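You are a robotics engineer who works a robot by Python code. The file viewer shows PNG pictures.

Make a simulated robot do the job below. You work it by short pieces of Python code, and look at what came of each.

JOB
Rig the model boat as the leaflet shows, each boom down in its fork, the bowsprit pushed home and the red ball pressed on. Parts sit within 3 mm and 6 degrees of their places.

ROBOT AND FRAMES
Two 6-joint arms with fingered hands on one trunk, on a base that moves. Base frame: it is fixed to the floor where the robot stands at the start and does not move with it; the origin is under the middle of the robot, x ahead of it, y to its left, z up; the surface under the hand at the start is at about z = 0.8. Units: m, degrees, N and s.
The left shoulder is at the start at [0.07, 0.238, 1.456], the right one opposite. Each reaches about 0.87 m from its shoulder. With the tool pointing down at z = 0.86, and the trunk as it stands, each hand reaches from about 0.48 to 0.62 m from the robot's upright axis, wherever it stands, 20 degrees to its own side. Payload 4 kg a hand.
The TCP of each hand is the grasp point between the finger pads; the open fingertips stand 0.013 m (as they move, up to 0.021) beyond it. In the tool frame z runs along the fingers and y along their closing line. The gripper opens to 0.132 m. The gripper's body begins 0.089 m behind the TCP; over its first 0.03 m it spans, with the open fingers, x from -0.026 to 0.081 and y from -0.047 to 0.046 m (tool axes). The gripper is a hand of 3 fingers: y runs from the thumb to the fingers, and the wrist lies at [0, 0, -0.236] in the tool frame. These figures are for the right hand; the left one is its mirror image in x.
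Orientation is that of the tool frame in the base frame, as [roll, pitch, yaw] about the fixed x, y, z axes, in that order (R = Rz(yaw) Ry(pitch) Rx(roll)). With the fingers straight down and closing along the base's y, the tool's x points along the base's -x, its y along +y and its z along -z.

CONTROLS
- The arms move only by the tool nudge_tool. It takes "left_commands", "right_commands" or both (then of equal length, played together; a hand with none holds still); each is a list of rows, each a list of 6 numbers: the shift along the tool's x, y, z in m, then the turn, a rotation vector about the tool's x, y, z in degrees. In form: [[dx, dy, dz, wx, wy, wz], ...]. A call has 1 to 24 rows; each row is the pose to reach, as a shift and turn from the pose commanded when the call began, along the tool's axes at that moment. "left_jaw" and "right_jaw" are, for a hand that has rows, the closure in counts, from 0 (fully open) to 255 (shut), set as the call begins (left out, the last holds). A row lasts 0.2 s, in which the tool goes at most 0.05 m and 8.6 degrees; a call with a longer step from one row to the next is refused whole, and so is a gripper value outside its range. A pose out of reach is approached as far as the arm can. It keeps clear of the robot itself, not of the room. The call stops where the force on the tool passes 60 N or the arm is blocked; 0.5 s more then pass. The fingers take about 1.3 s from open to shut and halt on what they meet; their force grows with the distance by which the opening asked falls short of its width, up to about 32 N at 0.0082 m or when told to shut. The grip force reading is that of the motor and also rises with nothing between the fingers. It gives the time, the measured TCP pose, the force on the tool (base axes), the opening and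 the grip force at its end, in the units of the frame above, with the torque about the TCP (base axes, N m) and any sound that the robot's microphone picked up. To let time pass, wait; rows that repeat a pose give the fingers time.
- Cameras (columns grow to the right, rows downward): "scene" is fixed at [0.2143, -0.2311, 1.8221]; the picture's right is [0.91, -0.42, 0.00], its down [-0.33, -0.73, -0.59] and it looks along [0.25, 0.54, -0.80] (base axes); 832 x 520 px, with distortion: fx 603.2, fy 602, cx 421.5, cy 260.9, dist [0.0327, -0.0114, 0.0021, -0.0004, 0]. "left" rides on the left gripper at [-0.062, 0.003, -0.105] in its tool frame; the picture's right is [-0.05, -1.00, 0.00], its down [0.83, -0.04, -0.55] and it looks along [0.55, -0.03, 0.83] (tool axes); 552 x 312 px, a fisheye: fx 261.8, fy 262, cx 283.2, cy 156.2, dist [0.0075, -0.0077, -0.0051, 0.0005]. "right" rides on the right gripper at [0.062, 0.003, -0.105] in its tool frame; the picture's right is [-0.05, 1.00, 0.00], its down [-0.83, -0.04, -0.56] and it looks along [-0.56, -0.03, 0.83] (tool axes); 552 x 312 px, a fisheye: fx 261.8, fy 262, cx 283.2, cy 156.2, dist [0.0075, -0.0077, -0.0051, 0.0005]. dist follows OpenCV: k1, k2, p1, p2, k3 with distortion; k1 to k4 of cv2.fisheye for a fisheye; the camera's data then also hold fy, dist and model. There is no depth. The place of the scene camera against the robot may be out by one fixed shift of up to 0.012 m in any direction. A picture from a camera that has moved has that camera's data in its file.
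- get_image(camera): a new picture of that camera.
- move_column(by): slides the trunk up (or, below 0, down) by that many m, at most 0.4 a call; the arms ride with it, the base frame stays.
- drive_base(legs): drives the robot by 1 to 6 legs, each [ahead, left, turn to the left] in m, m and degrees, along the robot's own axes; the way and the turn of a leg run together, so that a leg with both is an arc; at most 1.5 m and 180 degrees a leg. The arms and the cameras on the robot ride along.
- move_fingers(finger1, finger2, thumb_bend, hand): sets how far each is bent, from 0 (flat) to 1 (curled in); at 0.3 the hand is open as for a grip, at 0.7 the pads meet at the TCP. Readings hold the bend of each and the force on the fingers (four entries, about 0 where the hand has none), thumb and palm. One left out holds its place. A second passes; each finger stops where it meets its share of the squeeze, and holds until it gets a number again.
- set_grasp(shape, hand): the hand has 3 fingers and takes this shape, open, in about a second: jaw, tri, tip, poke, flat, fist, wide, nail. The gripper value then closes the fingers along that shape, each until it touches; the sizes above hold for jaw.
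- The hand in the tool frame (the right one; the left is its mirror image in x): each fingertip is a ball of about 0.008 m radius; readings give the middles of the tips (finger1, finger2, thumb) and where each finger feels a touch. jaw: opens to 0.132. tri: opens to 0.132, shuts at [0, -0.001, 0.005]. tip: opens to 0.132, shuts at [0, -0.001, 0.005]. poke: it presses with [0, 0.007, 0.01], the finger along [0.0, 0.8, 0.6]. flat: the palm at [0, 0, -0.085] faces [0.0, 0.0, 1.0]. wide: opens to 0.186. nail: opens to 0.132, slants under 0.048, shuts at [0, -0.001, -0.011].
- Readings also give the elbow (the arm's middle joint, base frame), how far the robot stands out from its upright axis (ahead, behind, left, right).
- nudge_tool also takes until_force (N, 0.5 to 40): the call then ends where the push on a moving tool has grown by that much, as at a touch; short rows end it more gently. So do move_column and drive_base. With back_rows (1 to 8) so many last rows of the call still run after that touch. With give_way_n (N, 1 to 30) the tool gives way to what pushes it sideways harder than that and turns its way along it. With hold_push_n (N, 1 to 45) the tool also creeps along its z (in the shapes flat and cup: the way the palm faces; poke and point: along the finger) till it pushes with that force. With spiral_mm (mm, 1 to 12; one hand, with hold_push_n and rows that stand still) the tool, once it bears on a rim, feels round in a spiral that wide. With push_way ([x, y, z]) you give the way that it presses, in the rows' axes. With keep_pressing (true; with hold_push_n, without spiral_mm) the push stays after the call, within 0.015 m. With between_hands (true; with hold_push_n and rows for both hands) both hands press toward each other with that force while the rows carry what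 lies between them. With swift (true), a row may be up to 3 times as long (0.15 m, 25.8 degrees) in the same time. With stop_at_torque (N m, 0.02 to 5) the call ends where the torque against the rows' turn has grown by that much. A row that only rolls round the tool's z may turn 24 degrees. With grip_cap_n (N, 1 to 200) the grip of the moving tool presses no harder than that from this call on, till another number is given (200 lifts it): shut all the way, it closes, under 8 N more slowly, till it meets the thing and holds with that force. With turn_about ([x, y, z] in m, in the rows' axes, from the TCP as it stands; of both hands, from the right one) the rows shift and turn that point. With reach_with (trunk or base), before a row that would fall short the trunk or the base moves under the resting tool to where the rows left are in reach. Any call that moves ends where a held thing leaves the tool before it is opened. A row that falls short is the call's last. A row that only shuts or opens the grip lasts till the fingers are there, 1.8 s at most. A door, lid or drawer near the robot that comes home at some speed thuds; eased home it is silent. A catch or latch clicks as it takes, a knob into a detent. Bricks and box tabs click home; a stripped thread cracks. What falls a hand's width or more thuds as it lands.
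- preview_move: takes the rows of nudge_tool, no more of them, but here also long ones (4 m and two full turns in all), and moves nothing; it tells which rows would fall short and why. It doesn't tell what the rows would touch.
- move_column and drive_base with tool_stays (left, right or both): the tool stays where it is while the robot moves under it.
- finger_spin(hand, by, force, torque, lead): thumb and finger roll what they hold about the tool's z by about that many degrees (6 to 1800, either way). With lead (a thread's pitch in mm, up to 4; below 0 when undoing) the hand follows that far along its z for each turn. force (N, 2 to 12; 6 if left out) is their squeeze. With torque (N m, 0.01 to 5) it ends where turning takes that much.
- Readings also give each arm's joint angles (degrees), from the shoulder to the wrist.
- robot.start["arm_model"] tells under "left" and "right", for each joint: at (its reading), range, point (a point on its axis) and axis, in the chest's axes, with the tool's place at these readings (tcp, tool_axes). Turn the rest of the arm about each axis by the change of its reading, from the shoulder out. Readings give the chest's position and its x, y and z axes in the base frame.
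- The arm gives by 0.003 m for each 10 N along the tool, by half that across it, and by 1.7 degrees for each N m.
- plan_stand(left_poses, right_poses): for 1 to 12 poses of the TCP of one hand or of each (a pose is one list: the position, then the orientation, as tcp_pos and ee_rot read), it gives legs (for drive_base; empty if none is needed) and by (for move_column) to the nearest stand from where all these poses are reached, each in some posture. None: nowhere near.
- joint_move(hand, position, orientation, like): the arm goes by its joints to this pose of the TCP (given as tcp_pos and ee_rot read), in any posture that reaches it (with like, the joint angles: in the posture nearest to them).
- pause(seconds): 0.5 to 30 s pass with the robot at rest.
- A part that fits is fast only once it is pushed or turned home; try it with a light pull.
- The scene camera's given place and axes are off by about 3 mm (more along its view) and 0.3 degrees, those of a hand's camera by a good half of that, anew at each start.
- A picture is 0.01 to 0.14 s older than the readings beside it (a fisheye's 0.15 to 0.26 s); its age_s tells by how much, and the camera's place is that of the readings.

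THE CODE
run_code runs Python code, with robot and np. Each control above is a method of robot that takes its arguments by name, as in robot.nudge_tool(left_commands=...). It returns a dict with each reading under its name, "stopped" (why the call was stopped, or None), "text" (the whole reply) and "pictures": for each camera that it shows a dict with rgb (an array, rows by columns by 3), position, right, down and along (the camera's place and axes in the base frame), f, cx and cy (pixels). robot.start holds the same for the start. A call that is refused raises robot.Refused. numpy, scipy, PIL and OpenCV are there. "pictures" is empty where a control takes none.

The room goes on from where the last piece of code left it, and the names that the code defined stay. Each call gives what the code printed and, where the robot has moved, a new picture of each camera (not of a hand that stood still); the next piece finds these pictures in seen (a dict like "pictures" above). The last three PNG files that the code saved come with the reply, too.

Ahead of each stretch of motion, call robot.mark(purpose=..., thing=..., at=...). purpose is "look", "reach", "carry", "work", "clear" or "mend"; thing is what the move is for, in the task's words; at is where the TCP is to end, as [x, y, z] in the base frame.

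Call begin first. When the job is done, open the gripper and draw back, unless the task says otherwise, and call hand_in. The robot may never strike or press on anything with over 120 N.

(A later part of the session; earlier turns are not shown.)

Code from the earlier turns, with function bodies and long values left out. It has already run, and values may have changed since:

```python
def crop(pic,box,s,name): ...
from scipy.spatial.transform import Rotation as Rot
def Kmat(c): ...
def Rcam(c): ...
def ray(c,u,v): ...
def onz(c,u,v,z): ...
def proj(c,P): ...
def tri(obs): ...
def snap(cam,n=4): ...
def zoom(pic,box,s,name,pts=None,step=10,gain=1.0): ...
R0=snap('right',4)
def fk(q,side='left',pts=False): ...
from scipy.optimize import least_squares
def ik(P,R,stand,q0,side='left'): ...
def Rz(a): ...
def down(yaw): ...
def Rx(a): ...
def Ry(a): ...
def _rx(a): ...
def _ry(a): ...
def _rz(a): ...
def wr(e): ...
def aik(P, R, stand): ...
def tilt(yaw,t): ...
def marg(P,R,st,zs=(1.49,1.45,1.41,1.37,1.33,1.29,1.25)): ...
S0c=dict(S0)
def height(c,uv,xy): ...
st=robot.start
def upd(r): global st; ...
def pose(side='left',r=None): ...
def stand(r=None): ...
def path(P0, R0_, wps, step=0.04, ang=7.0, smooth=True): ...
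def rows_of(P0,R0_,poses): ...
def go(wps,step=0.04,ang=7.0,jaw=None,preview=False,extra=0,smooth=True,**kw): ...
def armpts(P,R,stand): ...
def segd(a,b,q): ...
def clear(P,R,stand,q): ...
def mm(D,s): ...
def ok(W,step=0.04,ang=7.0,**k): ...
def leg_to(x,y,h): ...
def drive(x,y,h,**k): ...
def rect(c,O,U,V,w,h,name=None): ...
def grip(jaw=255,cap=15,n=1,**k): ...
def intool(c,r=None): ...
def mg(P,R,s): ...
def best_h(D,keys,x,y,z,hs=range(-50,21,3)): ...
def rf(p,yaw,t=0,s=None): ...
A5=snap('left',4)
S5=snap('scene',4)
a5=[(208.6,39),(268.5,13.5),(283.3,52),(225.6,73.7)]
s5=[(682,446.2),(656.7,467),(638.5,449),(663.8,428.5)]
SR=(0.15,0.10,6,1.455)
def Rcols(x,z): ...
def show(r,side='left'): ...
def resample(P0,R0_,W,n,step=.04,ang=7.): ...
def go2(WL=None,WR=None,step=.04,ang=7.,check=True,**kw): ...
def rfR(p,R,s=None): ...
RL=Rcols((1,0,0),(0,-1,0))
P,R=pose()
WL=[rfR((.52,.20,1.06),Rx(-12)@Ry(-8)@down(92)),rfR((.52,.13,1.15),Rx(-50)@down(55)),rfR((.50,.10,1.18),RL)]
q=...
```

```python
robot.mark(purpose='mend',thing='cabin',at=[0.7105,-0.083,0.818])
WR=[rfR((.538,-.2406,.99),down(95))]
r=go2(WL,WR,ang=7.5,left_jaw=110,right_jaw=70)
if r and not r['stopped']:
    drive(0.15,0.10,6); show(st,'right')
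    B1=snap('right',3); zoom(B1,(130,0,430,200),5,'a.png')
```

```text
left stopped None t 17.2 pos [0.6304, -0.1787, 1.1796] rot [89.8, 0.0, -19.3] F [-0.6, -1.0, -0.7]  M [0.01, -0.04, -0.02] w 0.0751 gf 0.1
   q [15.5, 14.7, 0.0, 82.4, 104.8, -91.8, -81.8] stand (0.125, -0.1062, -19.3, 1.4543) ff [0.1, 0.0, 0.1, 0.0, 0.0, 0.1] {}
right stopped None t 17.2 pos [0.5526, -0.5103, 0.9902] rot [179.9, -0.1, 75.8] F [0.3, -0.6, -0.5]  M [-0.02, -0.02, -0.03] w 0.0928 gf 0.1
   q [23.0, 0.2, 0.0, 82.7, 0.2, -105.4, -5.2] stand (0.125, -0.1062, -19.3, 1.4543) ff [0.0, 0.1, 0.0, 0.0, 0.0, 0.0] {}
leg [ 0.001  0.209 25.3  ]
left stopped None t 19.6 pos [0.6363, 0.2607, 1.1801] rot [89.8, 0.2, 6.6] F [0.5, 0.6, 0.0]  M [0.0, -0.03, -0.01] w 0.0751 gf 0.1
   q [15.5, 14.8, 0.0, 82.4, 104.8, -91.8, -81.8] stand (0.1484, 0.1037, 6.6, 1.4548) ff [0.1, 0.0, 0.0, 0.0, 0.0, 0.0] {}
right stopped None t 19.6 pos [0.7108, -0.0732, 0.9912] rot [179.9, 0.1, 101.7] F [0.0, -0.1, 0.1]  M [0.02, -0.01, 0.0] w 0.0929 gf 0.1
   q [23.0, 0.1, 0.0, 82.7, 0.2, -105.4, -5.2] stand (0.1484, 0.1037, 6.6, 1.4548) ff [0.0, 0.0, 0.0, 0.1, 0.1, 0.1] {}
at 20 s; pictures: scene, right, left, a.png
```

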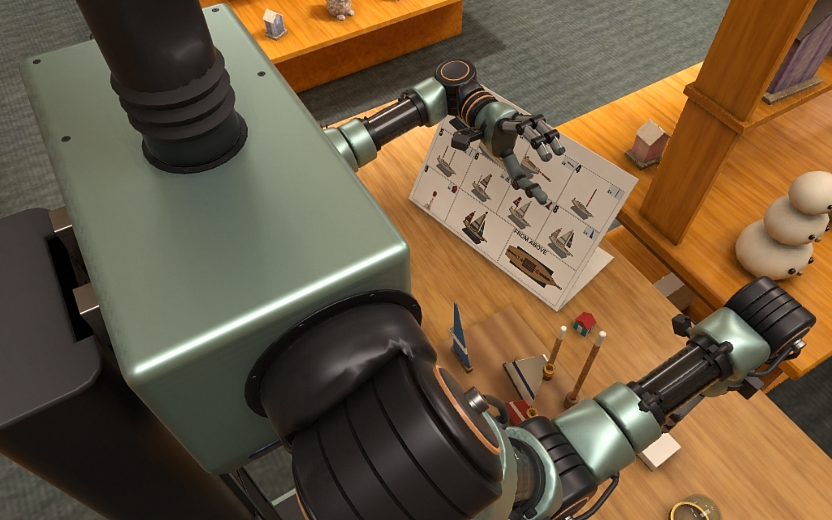

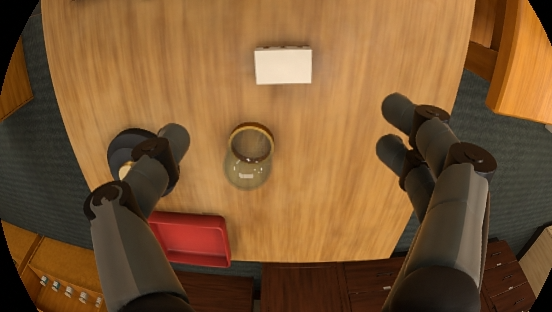

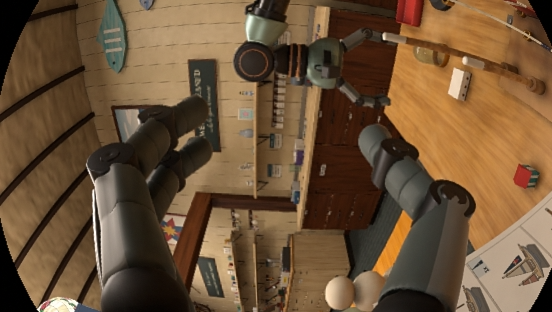

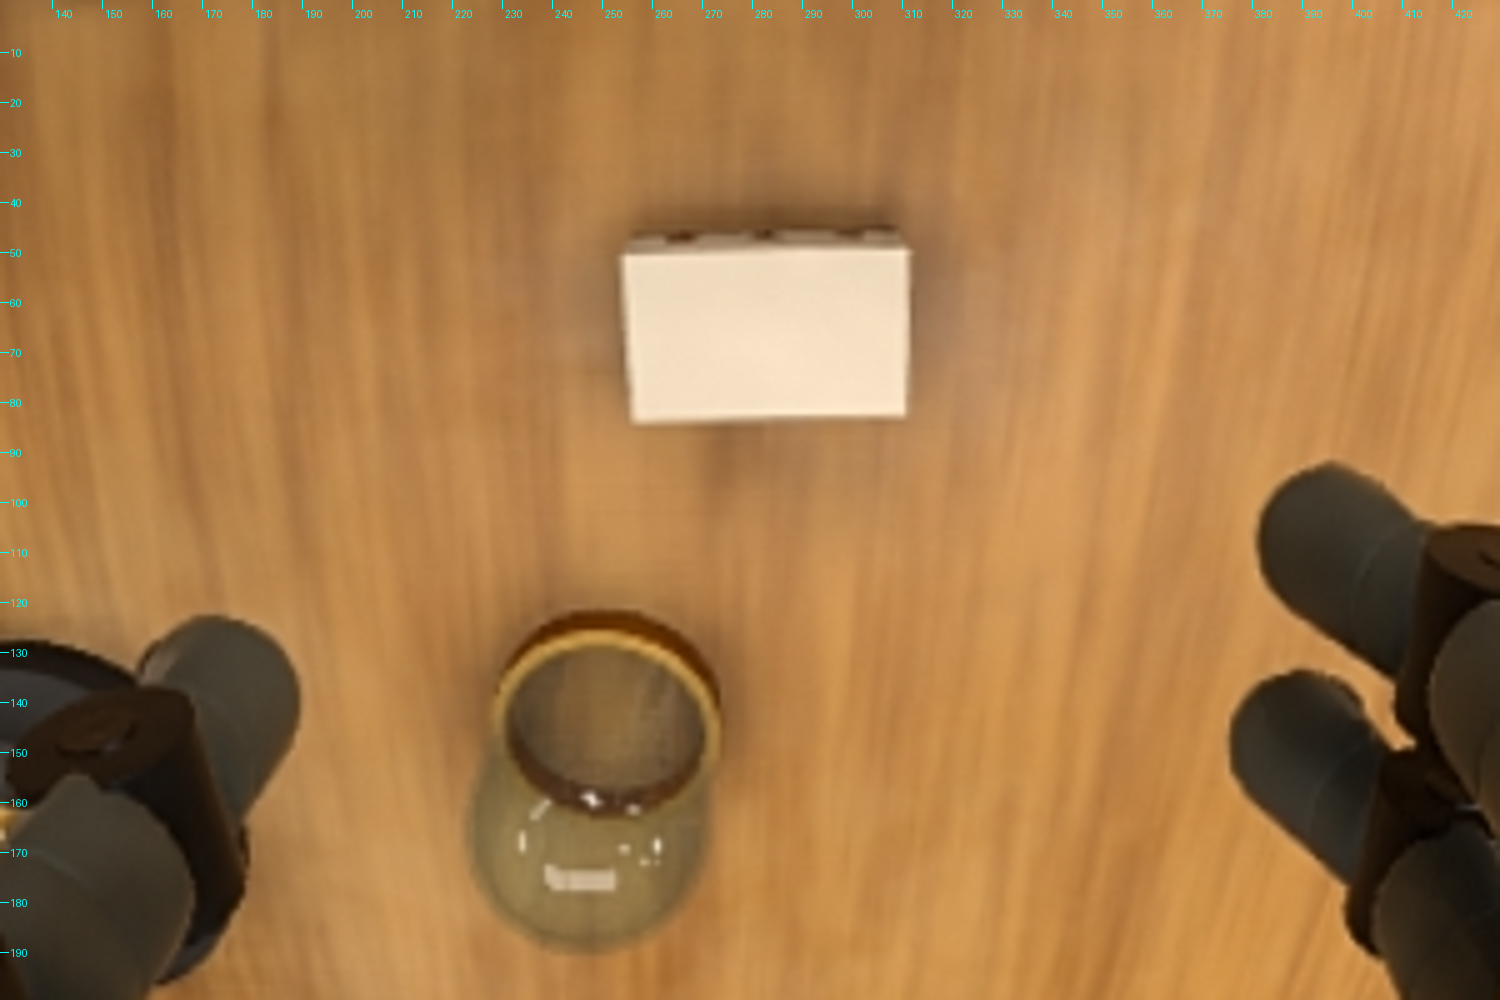

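```python
A6=snap('left',3)
b1=[(254,50.3),(311.5,49.2),(310.7,82.5),(256.3,84.2)]
cs=np.array([onz(B1,*a,.826) for a in b1]); cb=cs.mean(0); yawc=np.degrees(np.arctan2(*(cs[1]+cs[2]-cs[0]-cs[3])[[1,0]]))
print(cb,np.array([np.linalg.norm(cs[i]-cs[(i+1)%4]) for i in range(4)]),yawc)
zoom(A6,(370,0,552,200),6,'b.png')
robot.mark(purpose='mend',thing='cabin',at=[cb[0],cb[1],0.817])
r=go2(None,[((cb[0],cb[1],.845),down(yawc+90))],step=.035,right_jaw=90)
B2=snap('right',3); zoom(B2,(130,30,430,230),5,'a.png',pts=proj(B2,pose('right')[0]+np.array(st['right_fingertips'])@pose('right')[1].T))
```

```text
[ 0.7107 -0.0788  0.826 ] [0.0585 0.0364 0.0581 0.0372] 10.115580835322595
right stopped None t 21.1 pos [0.7091, -0.0789, 0.8428] rot [179.8, -0.3, 100.2] F [0.1, -0.9, -0.2]  M [-0.02, -0.02, -0.01] w 0.084 gf 0.0
   q [24.6, 0.7, 0.0, 53.6, 0.9, -77.8, -4.2] stand (0.1484, 0.1035, 6.6, 1.4536) ff [0.0, 0.0, 0.0, 0.0, 0.1, 0.0] {}
at 21 s; pictures: scene, right, b.png, a.png
```

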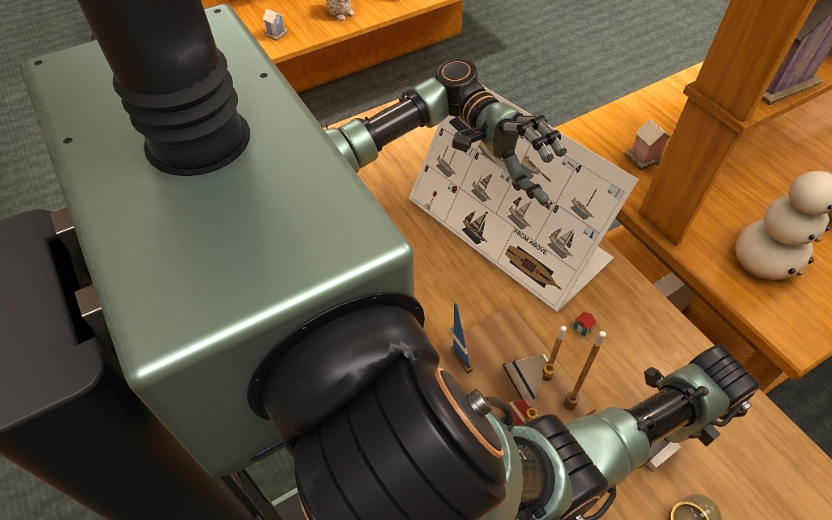

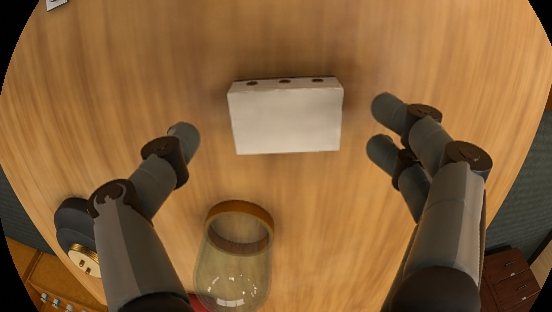

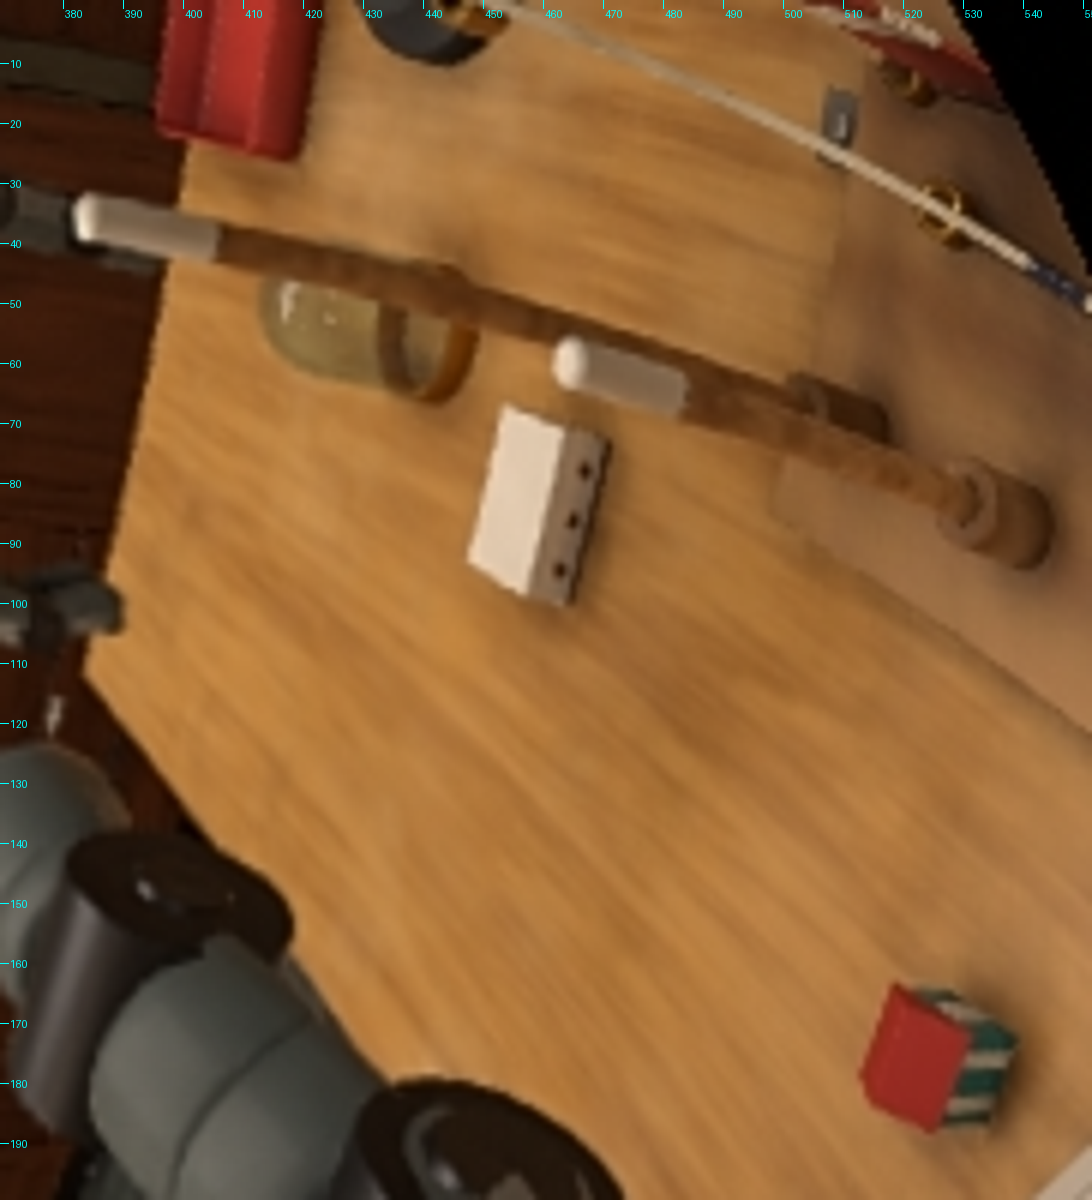

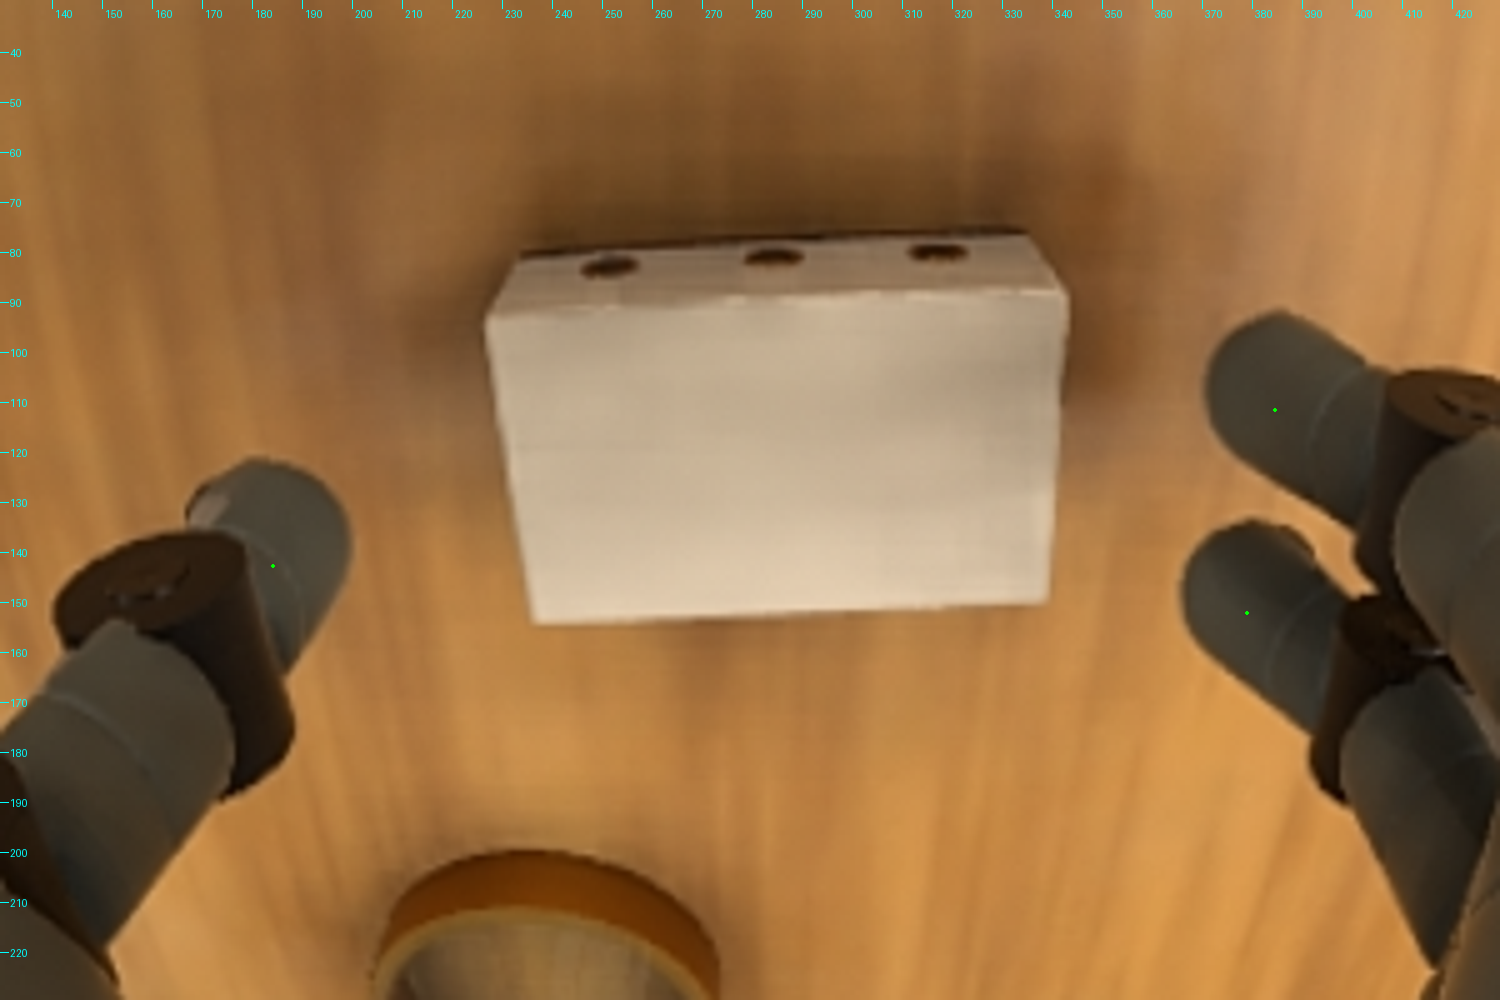

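```python
def intool(c,side='left',r=None):
    P,R=pose(side,r); d=dict(c); d['position']=R.T@(np.array(c['position'])-P)
    for k in('right','down','along'): d[k]=R.T@np.array(c[k])
    return d
TB=intool(B2,'right'); print(TB['position'])
b2=[(226.8,92.7),(343.3,87.3),(339,149.8),(236.2,154.5)]
for z in(.013,.016,.019):
    cs=np.array([onz(TB,*a,z) for a in b2]); print(z,cs.mean(0),np.array([np.linalg.norm(cs[i]-cs[(i+1)%4]) for i in range(4)]),np.degrees(np.arctan2(*(cs[1]+cs[2]-cs[0]-cs[3])[[0,1]])))
for a,b in zip(b1,b2): print(tri([(B1,*a),(B2,*b)]))
print(onz(TB,233.5,79.5,.042),onz(TB,335,75,.042))
print(st['right_fingertips'])
print('m1top',tri([(A6,384,35.7),(S0c,602,333)]),'m2top',tri([(A6,464.3,59.8),(S0c,563,328)]))
```

```text
[ 0.0626  0.0029 -0.1059]
0.013 [0.0034 0.0017 0.013 ] [0.0563 0.0357 0.0564 0.0359] -0.06696060704890003
0.016 [0.0019 0.0017 0.016 ] [0.0577 0.0366 0.0578 0.0368] -0.06696060704889265
0.019 [0.0005 0.0017 0.019 ] [0.0592 0.0375 0.0592 0.0377] -0.06696060704889906
(array([ 0.6777, -0.0671,  0.8179]), [array([-0.3, -0.2]), array([0.6, 0.4])])
(array([ 0.7378, -0.0564,  0.8187]), [array([ 0.5, -0.4]), array([-1. ,  0.8])])
(array([ 0.7433, -0.0927,  0.8219]), [array([ 0.3, -0.1]), array([-0.6,  0.2])])
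(array([ 0.6846, -0.104 ,  0.8205]), [array([-0.3, -0.1]), array([0.5, 0.2])])
[ 0.0193 -0.0282  0.042 ] [0.019  0.0314 0.042 ]
[[0.0116, 0.0497, 0.0051], [-0.0114, 0.0498, 0.0045], [-0.0001, -0.051, 0.0044]]
m1top (array([0.6231, 0.0577, 1.0626]), [array([ 0.3, -0.4]), array([ 0.4, -0.2])]) m2top (array([0.6153, 0.1197, 0.9855]), [array([ 0.9, -1. ]), array([ 0.9, -0.4])])
at 21 s; pictures: none, as the robot has not moved
```

```python
def rel(d,side='left',n=1,rot=(0,0,0),extra=0,**kw):
    d=np.array(d,float); rot=np.array(rot,float)
    rows=[[float(v) for v in np.r_[d*(i+1)/n,rot*(i+1)/n]] for i in range(n)]; rows+= [rows[-1]]*extra
    r=upd(robot.nudge_tool(**{side+'_commands':rows},**kw)); show(r,side); return r
def grip(side='left',jaw=255,cap=8,n=1,**k):
    r=upd(robot.nudge_tool(**{side+'_commands':[[0,0,0,0,0,0]]*n,side+'_jaw':jaw},grip_cap_n=cap,**k)); show(r,side); print('   tips',r[side+'_fingertips']); return r
robot.mark(purpose='mend',thing='cabin',at=[0.711,-0.079,0.818])
rel((.001,.002,.025),'right',2,right_jaw=115)
B3=snap('right',2); zoom(B3,(130,30,430,230),4,'a.png')
if st['right_tcp_pos'][2]<0.8205:
    grip('right',cap=8)
    B4=snap('right',2); zoom(B4,(130,30,430,230),4,'b.png')
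```

```text
right stopped None t 21.9 pos [0.7125, -0.0772, 0.8178] rot [179.9, -0.3, 100.2] F [-0.4, 0.1, 0.3]  M [0.01, 0.02, -0.03] w 0.0749 gf 5.1
   q [28.0, 0.6, 0.0, 43.4, 0.8, -71.2, -4.2] stand (0.1484, 0.1035, 6.6, 1.4536) ff [0.0, 0.0, 0.0, 0.0, 0.0, 0.1] {}
right stopped None t 23.1 pos [0.7123, -0.0775, 0.8179] rot [179.9, -0.2, 100.0] F [-0.5, 0.4, -0.2] [0.0, -0.1, 0.08] M [0.0, 0.0, 0.01] w 0.0553 gf 8.3
   q [27.9, 0.6, 0.0, 43.5, 0.8, -71.2, -4.2] stand (0.1484, 0.1035, 6.6, 1.4536) ff [3.6, 3.5, 0.0, 0.0, 7.1, 0.0] {'right_touch': [[0.0119, 0.0285, 0.0054], [-0.0119, 0.0292, 0.0048], [-0.0002, -0.0311, 0.0038]]}
   tips [[0.0116, 0.035, 0.0052], [-0.0118, 0.0352, 0.0052], [0.0002, -0.0378, 0.0035]]
at 23 s; pictures: scene, right, a.png, b.png
```

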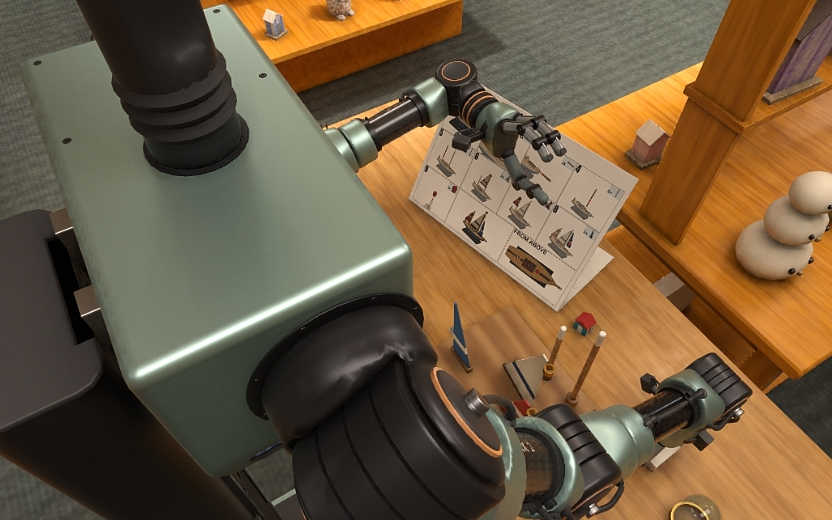

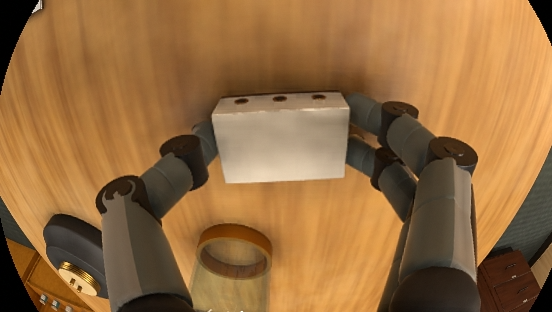

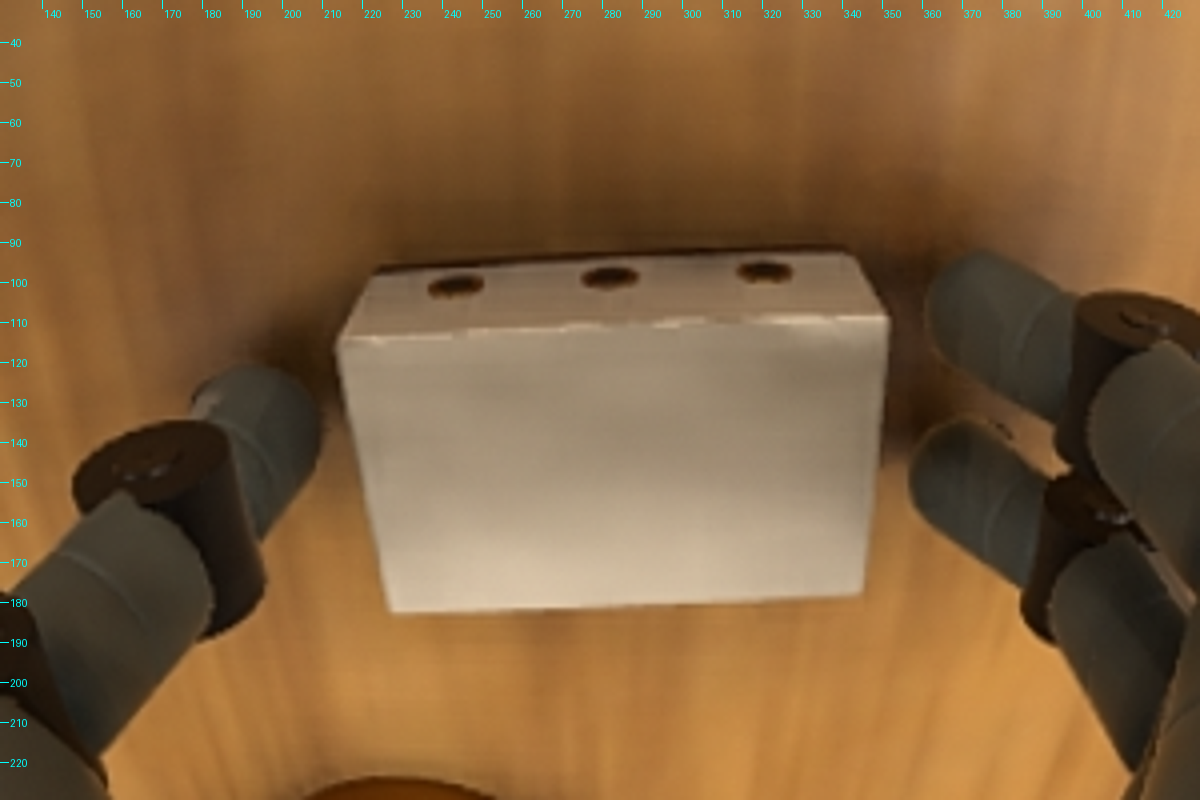

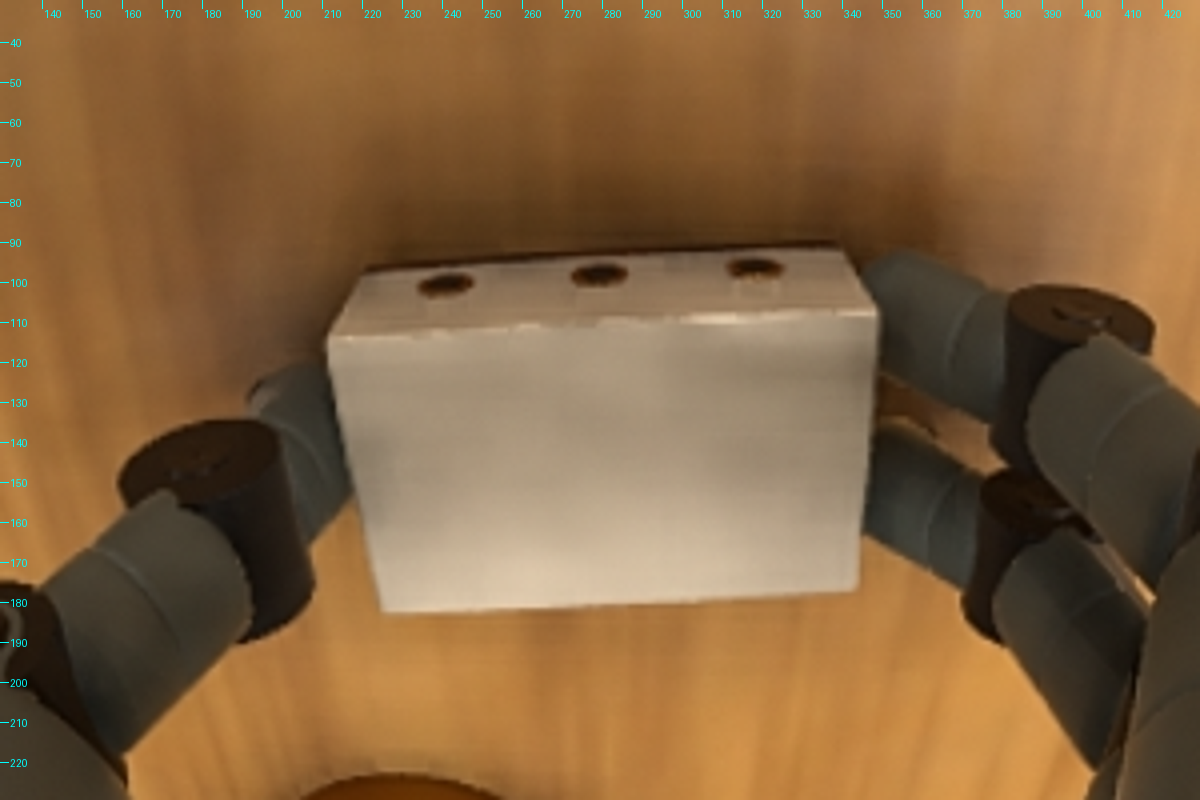

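```python
def nomcam(c,side):
    d=dict(c); s=-1 if side=='left' else 1
    d['position']=np.array([0.0623,0.003,-0.1055]) if side=='right' else np.array([-0.0617,0.0038,-0.1042])
    T=intool(c,side)
    for k in('right','down','along'): d[k]=T[k]
    return d
def pnp(c,obj,uv,x0):
    obj=np.array(obj,float); uv=np.array(uv,float)
    f=lambda x:(proj(c,x[:3]+Rot.from_rotvec(x[3:],degrees=True).apply(obj))-uv).ravel()
    s=least_squares(f,x0,x_scale=[.001]*3+[1]*3); return s.x,np.round(s.fun,1)
TB=nomcam(B4,'right')
ob=[(.018,-.029,-.013),(.018,.029,-.013),(-.018,.029,-.013),(-.018,-.029,-.013),(.018,-.029,.013),(.018,.029,.013)]
print(pnp(TB,ob,[(211.5,114),(349,107.5),(344,177),(225,182.5),(221,96.3),(339.5,90)],np.zeros(6)))
robot.mark(purpose='mend',thing='cabin',at=[0.60,0.15,1.18])
rel((0,0,-.015),'right',1)
B5=snap('right',2); zoom(B5,(130,30,430,230),4,'b.png'); print(st['right_fingertips'])
```

```text
(array([ 0.0009, -0.0006,  0.0053,  0.6797, -2.4298, -0.0268]), array([-0.4,  0.4,  0.6, -0.2,  0. ,  0.8, -0.3,  0.8,  2.2, -1.1, -2.1, -0.7]))
right stopped None t 23.7 pos [0.7116, -0.077, 0.8333] rot [179.9, -0.2, 100.0] F [-0.6, -1.0, 0.2]  M [0.0, -0.01, -0.02] w 0.0552 gf 7.8
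   q [26.3, 0.5, 0.0, 48.9, 0.7, -75.0, -4.1] stand (0.1484, 0.1035, 6.6, 1.4536) ff [3.8, 3.9, 0.0, 0.0, 7.6, 0.0] {'right_touch': [[0.0123, 0.0291, 0.005], [-0.0115, 0.029, 0.0051], [-0.0002, -0.0307, 0.0042]]}
[[0.0116, 0.035, 0.0052], [-0.0118, 0.0352, 0.0052], [0.0002, -0.0378, 0.0035]]
at 24 s; pictures: scene, right, b.png
```

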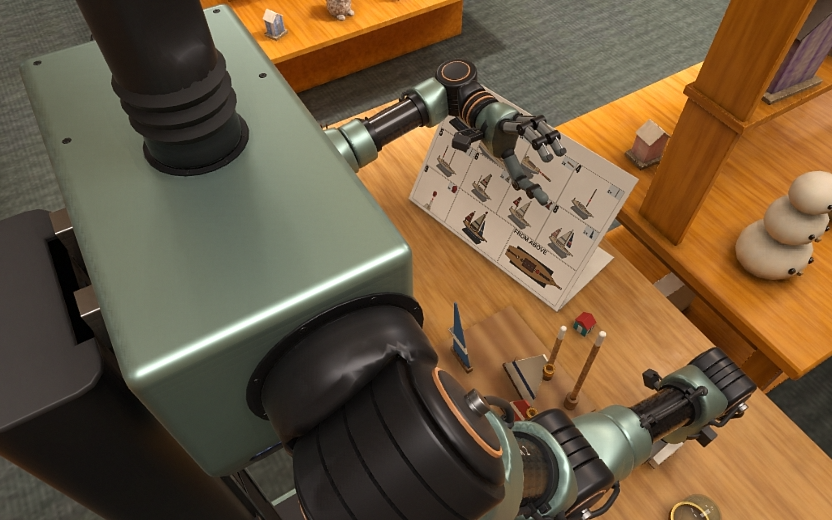

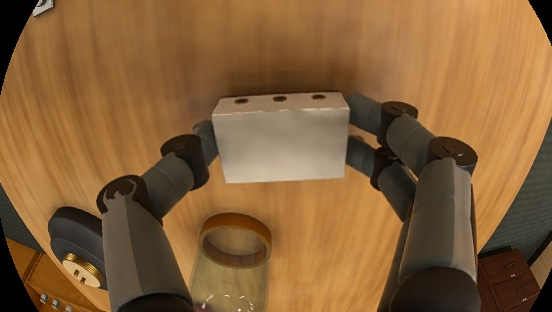

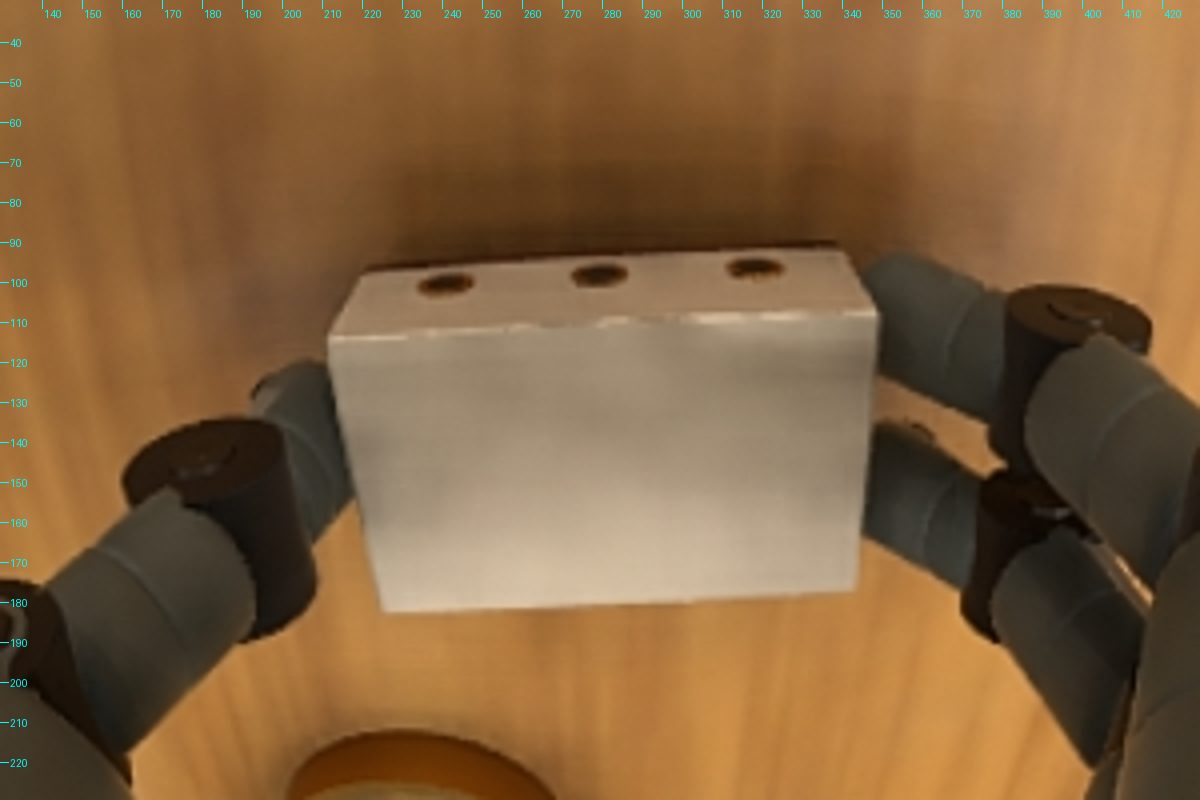

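```python
RR=Rcols((0,0,1),(0,1,0))
WR=[rfR((.538,-.243,.93),Rx(4)@down(93)),rfR((.525,-.215,1.08),Rx(35)@down(91)),rfR((.51,-.12,1.16),Rx(68)@down(90)),rfR((.50,-.01,1.18),RR)]
q=np.array(st['right_joint angles'])
for P_,R_ in path(*pose('right'),WR,.035,6)[1::2]:
    q,e=ik(P_,R_,stand(),q,'right'); print(np.round(q),round(e,3),P_,round(segd(P_,P_-.236*R_[:,2],np.array([.625,.058,1.063])),3))
robot.mark(purpose='mend',thing='cabin',at=[0.50,0.38,1.18])
r=go2(None,WR,step=.035,ang=6)
if r and not r['stopped']:
    B6=snap('right',2); zoom(B6,(130,30,430,230),4,'b.png')
    drive(0.0,0.38,0); show(st,'right')
    A7=snap('left',3); B7=snap('right',3); zoom(A7,(130,0,430,200),4,'a.png')
```

```text
[ 24.   2.   0.  65.   4. -89.  -4.] 0.0 [ 0.7112 -0.0765  0.8998] 0.167
[  23.    6.    0.   76.   16. -100.   -2.] 0.0 [ 0.7094 -0.0742  0.9637] 0.171
[  24.   12.    0.   83.   34. -106.    3.] 0.0 [ 0.7035 -0.0655  1.0238] 0.152
[  24.   17.    0.   86.   51. -108.   10.] 0.0 [ 0.6959 -0.0523  1.0731] 0.132
[  24.   20.    0.   87.   66. -106.   14.] 0.0 [ 0.6883 -0.0322  1.1089] 0.119
[  22.   19.    0.   88.   77. -102.   17.] 0.0 [0.6794 0.0003 1.1382] 0.109
[ 20.  16.   0.  88.  85. -98.  17.] 0.0 [0.6695 0.04   1.1589] 0.107
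[ 18.  10.   0.  87.  89. -94.  15.] 0.0 [0.6586 0.0891 1.1723] 0.118
[ 16.   1.   0.  84.  91. -90.  10.] 0.0 [0.6462 0.151  1.18  ] 0.121
right stopped None t 27.9 pos [0.6466, 0.1526, 1.1796] rot [44.8, -89.9, -128.0] F [-0.2, 1.1, 0.6]  M [-0.03, 0.01, 0.0] w 0.0552 gf 7.8
   q [15.0, 0.9, 0.0, 85.4, 91.0, -90.3, 10.2] stand (0.1484, 0.1035, 6.6, 1.4536) ff [3.7, 3.7, 0.0, 0.1, 7.5, 0.1] {'right_touch': [[0.0123, 0.0292, 0.0052], [-0.0123, 0.0291, 0.0044], [0.0002, -0.031, 0.004]]}
leg [-0.132  0.285 -6.6  ]
left stopped None t 30.6 pos [0.5033, 0.4775, 1.1797] rot [89.8, 0.2, 0.0] F [0.4, -0.2, -0.3]  M [0.03, 0.03, -0.02] w 0.0751 gf 0.0
   q [15.6, 14.8, 0.0, 82.3, 104.8, -91.8, -81.8] stand (-0.0018, 0.3769, -0.1, 1.4548) ff [0.0, 0.1, 0.1, 0.1, 0.1, 0.0] {}
right stopped None t 30.6 pos [0.5024, 0.3679, 1.1809] rot [124.1, -90.0, 146.1] F [0.0, 0.5, 1.0]  M [-0.02, -0.02, 0.03] w 0.0552 gf 8.1
   q [15.1, 0.9, 0.0, 85.4, 90.9, -90.3, 10.3] stand (-0.0018, 0.3769, -0.1, 1.4548) ff [3.7, 3.7, 0.1, 0.0, 7.5, 0.0] {'right_touch': [[0.012, 0.0291, 0.0044], [-0.0123, 0.0285, 0.0048], [-0.0006, -0.0307, 0.0038]]}
at 31 s; pictures: scene, right, left, b.png, a.png
```

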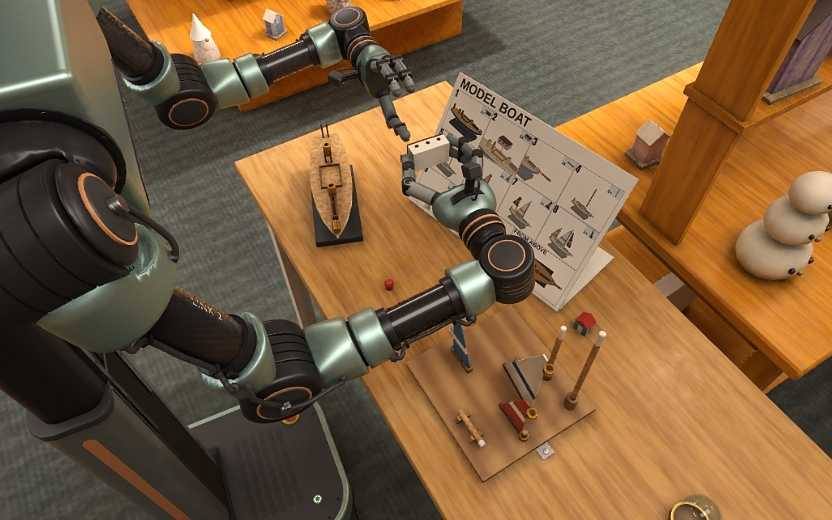

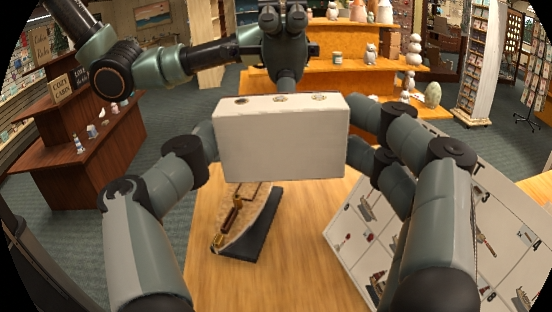

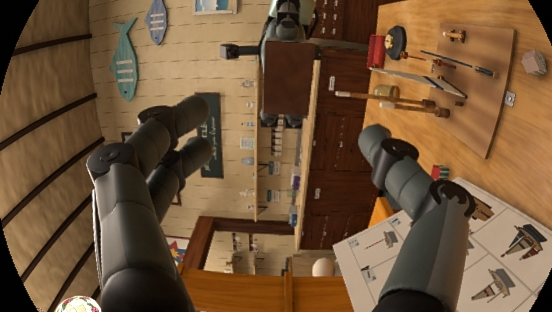

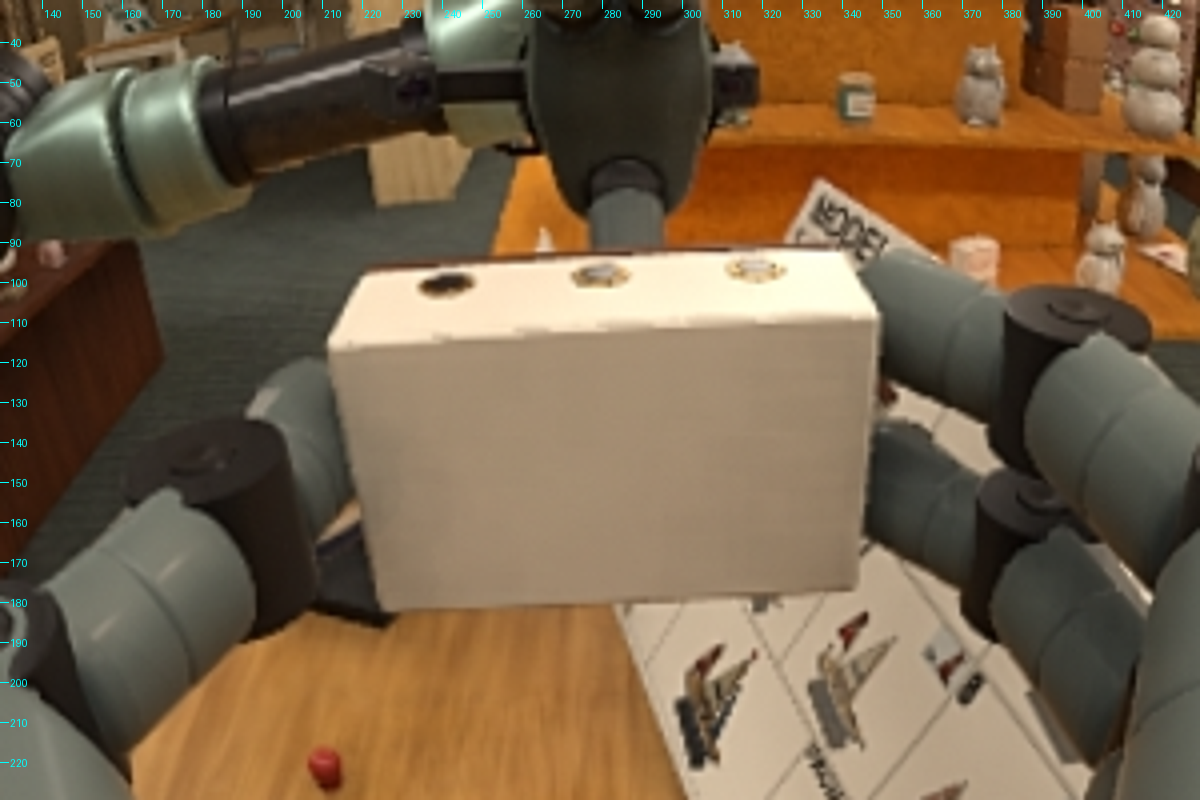

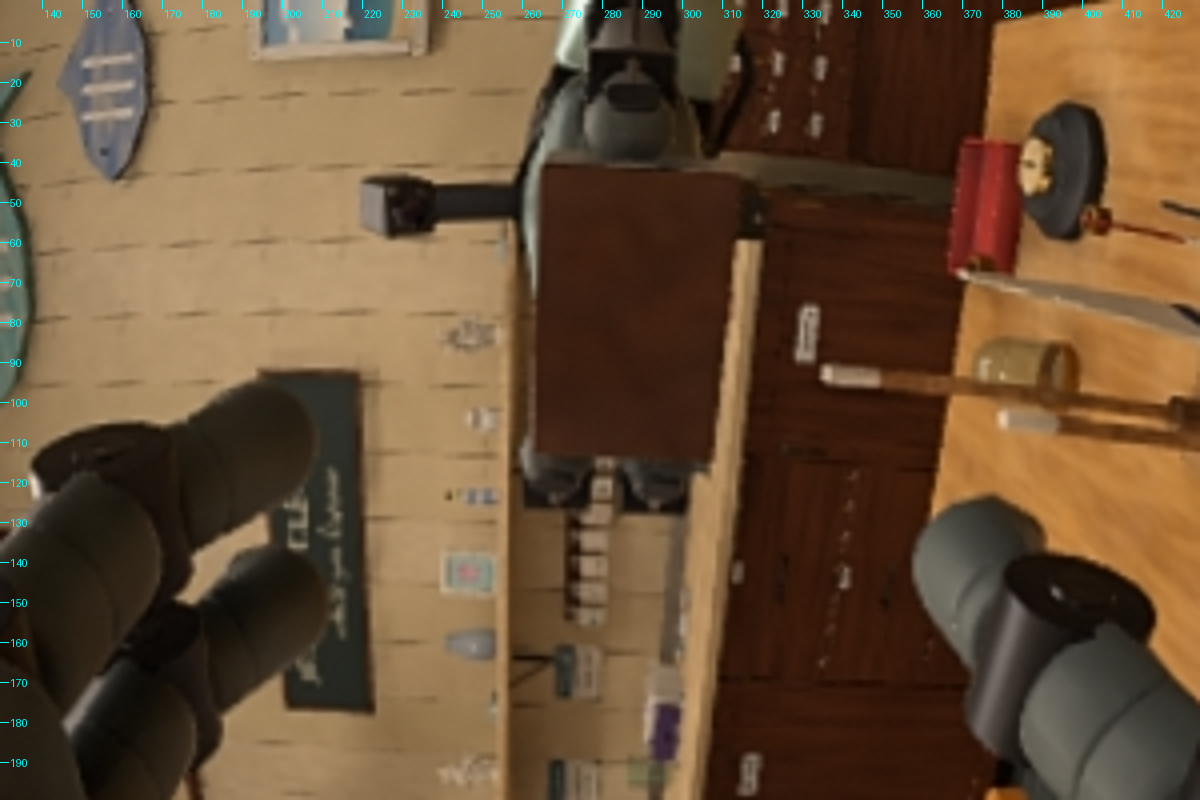

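```python
S7=snap('scene',5)
TA=nomcam(A7,'left')
roof=[(-.029,.018,0),(-.029,-.018,0),(.029,-.018,0),(.029,.018,0)]
x,e=pnp(TA,roof,[(265,40.7),(314.5,42.5),(306.5,114.5),(262.8,112.5)],[0,0,.09,0,0,0]); print(x,e)
P,R=pose(); print(P+R@x[:3]); Pr,Rr=pose('right'); cc=Pr+Rr@[.001,-.001,.005]; print(cc)
robot.mark(purpose='mend',thing='cabin',at=[cc[0],cc[1]+.007,cc[2]])
go2([(cc+[0,.007,0],RL)],step=.025,left_jaw=135)
A8=snap('left',2); zoom(A8,(130,30,430,230),4,'a.png'); B8=snap('right',2); zoom(B8,(130,30,430,230),4,'b.png')
```

```text
[-0.0036 -0.0022  0.0891 -2.8604  0.7377  0.4172] [-0.  -0.4 -0.2  0.6  0.5 -0.3 -0.3  0.1]
[0.4997 0.3884 1.1778]
[0.5014 0.3729 1.1819]
left stopped None t 32.0 pos [0.5016, 0.3786, 1.1818] rot [90.2, 0.1, 0.0] F [0.0, 0.9, 0.3]  M [0.01, 0.0, -0.02] w 0.061 gf 0.1
   q [14.9, 0.3, 0.0, 86.2, 90.2, -90.0, -79.1] stand (-0.0018, 0.3769, -0.1, 1.4539) ff [0.1, 0.0, 0.0, 0.1, 0.0, 0.0] {}
at 32 s; pictures: scene, right, left, a.png, b.png
```

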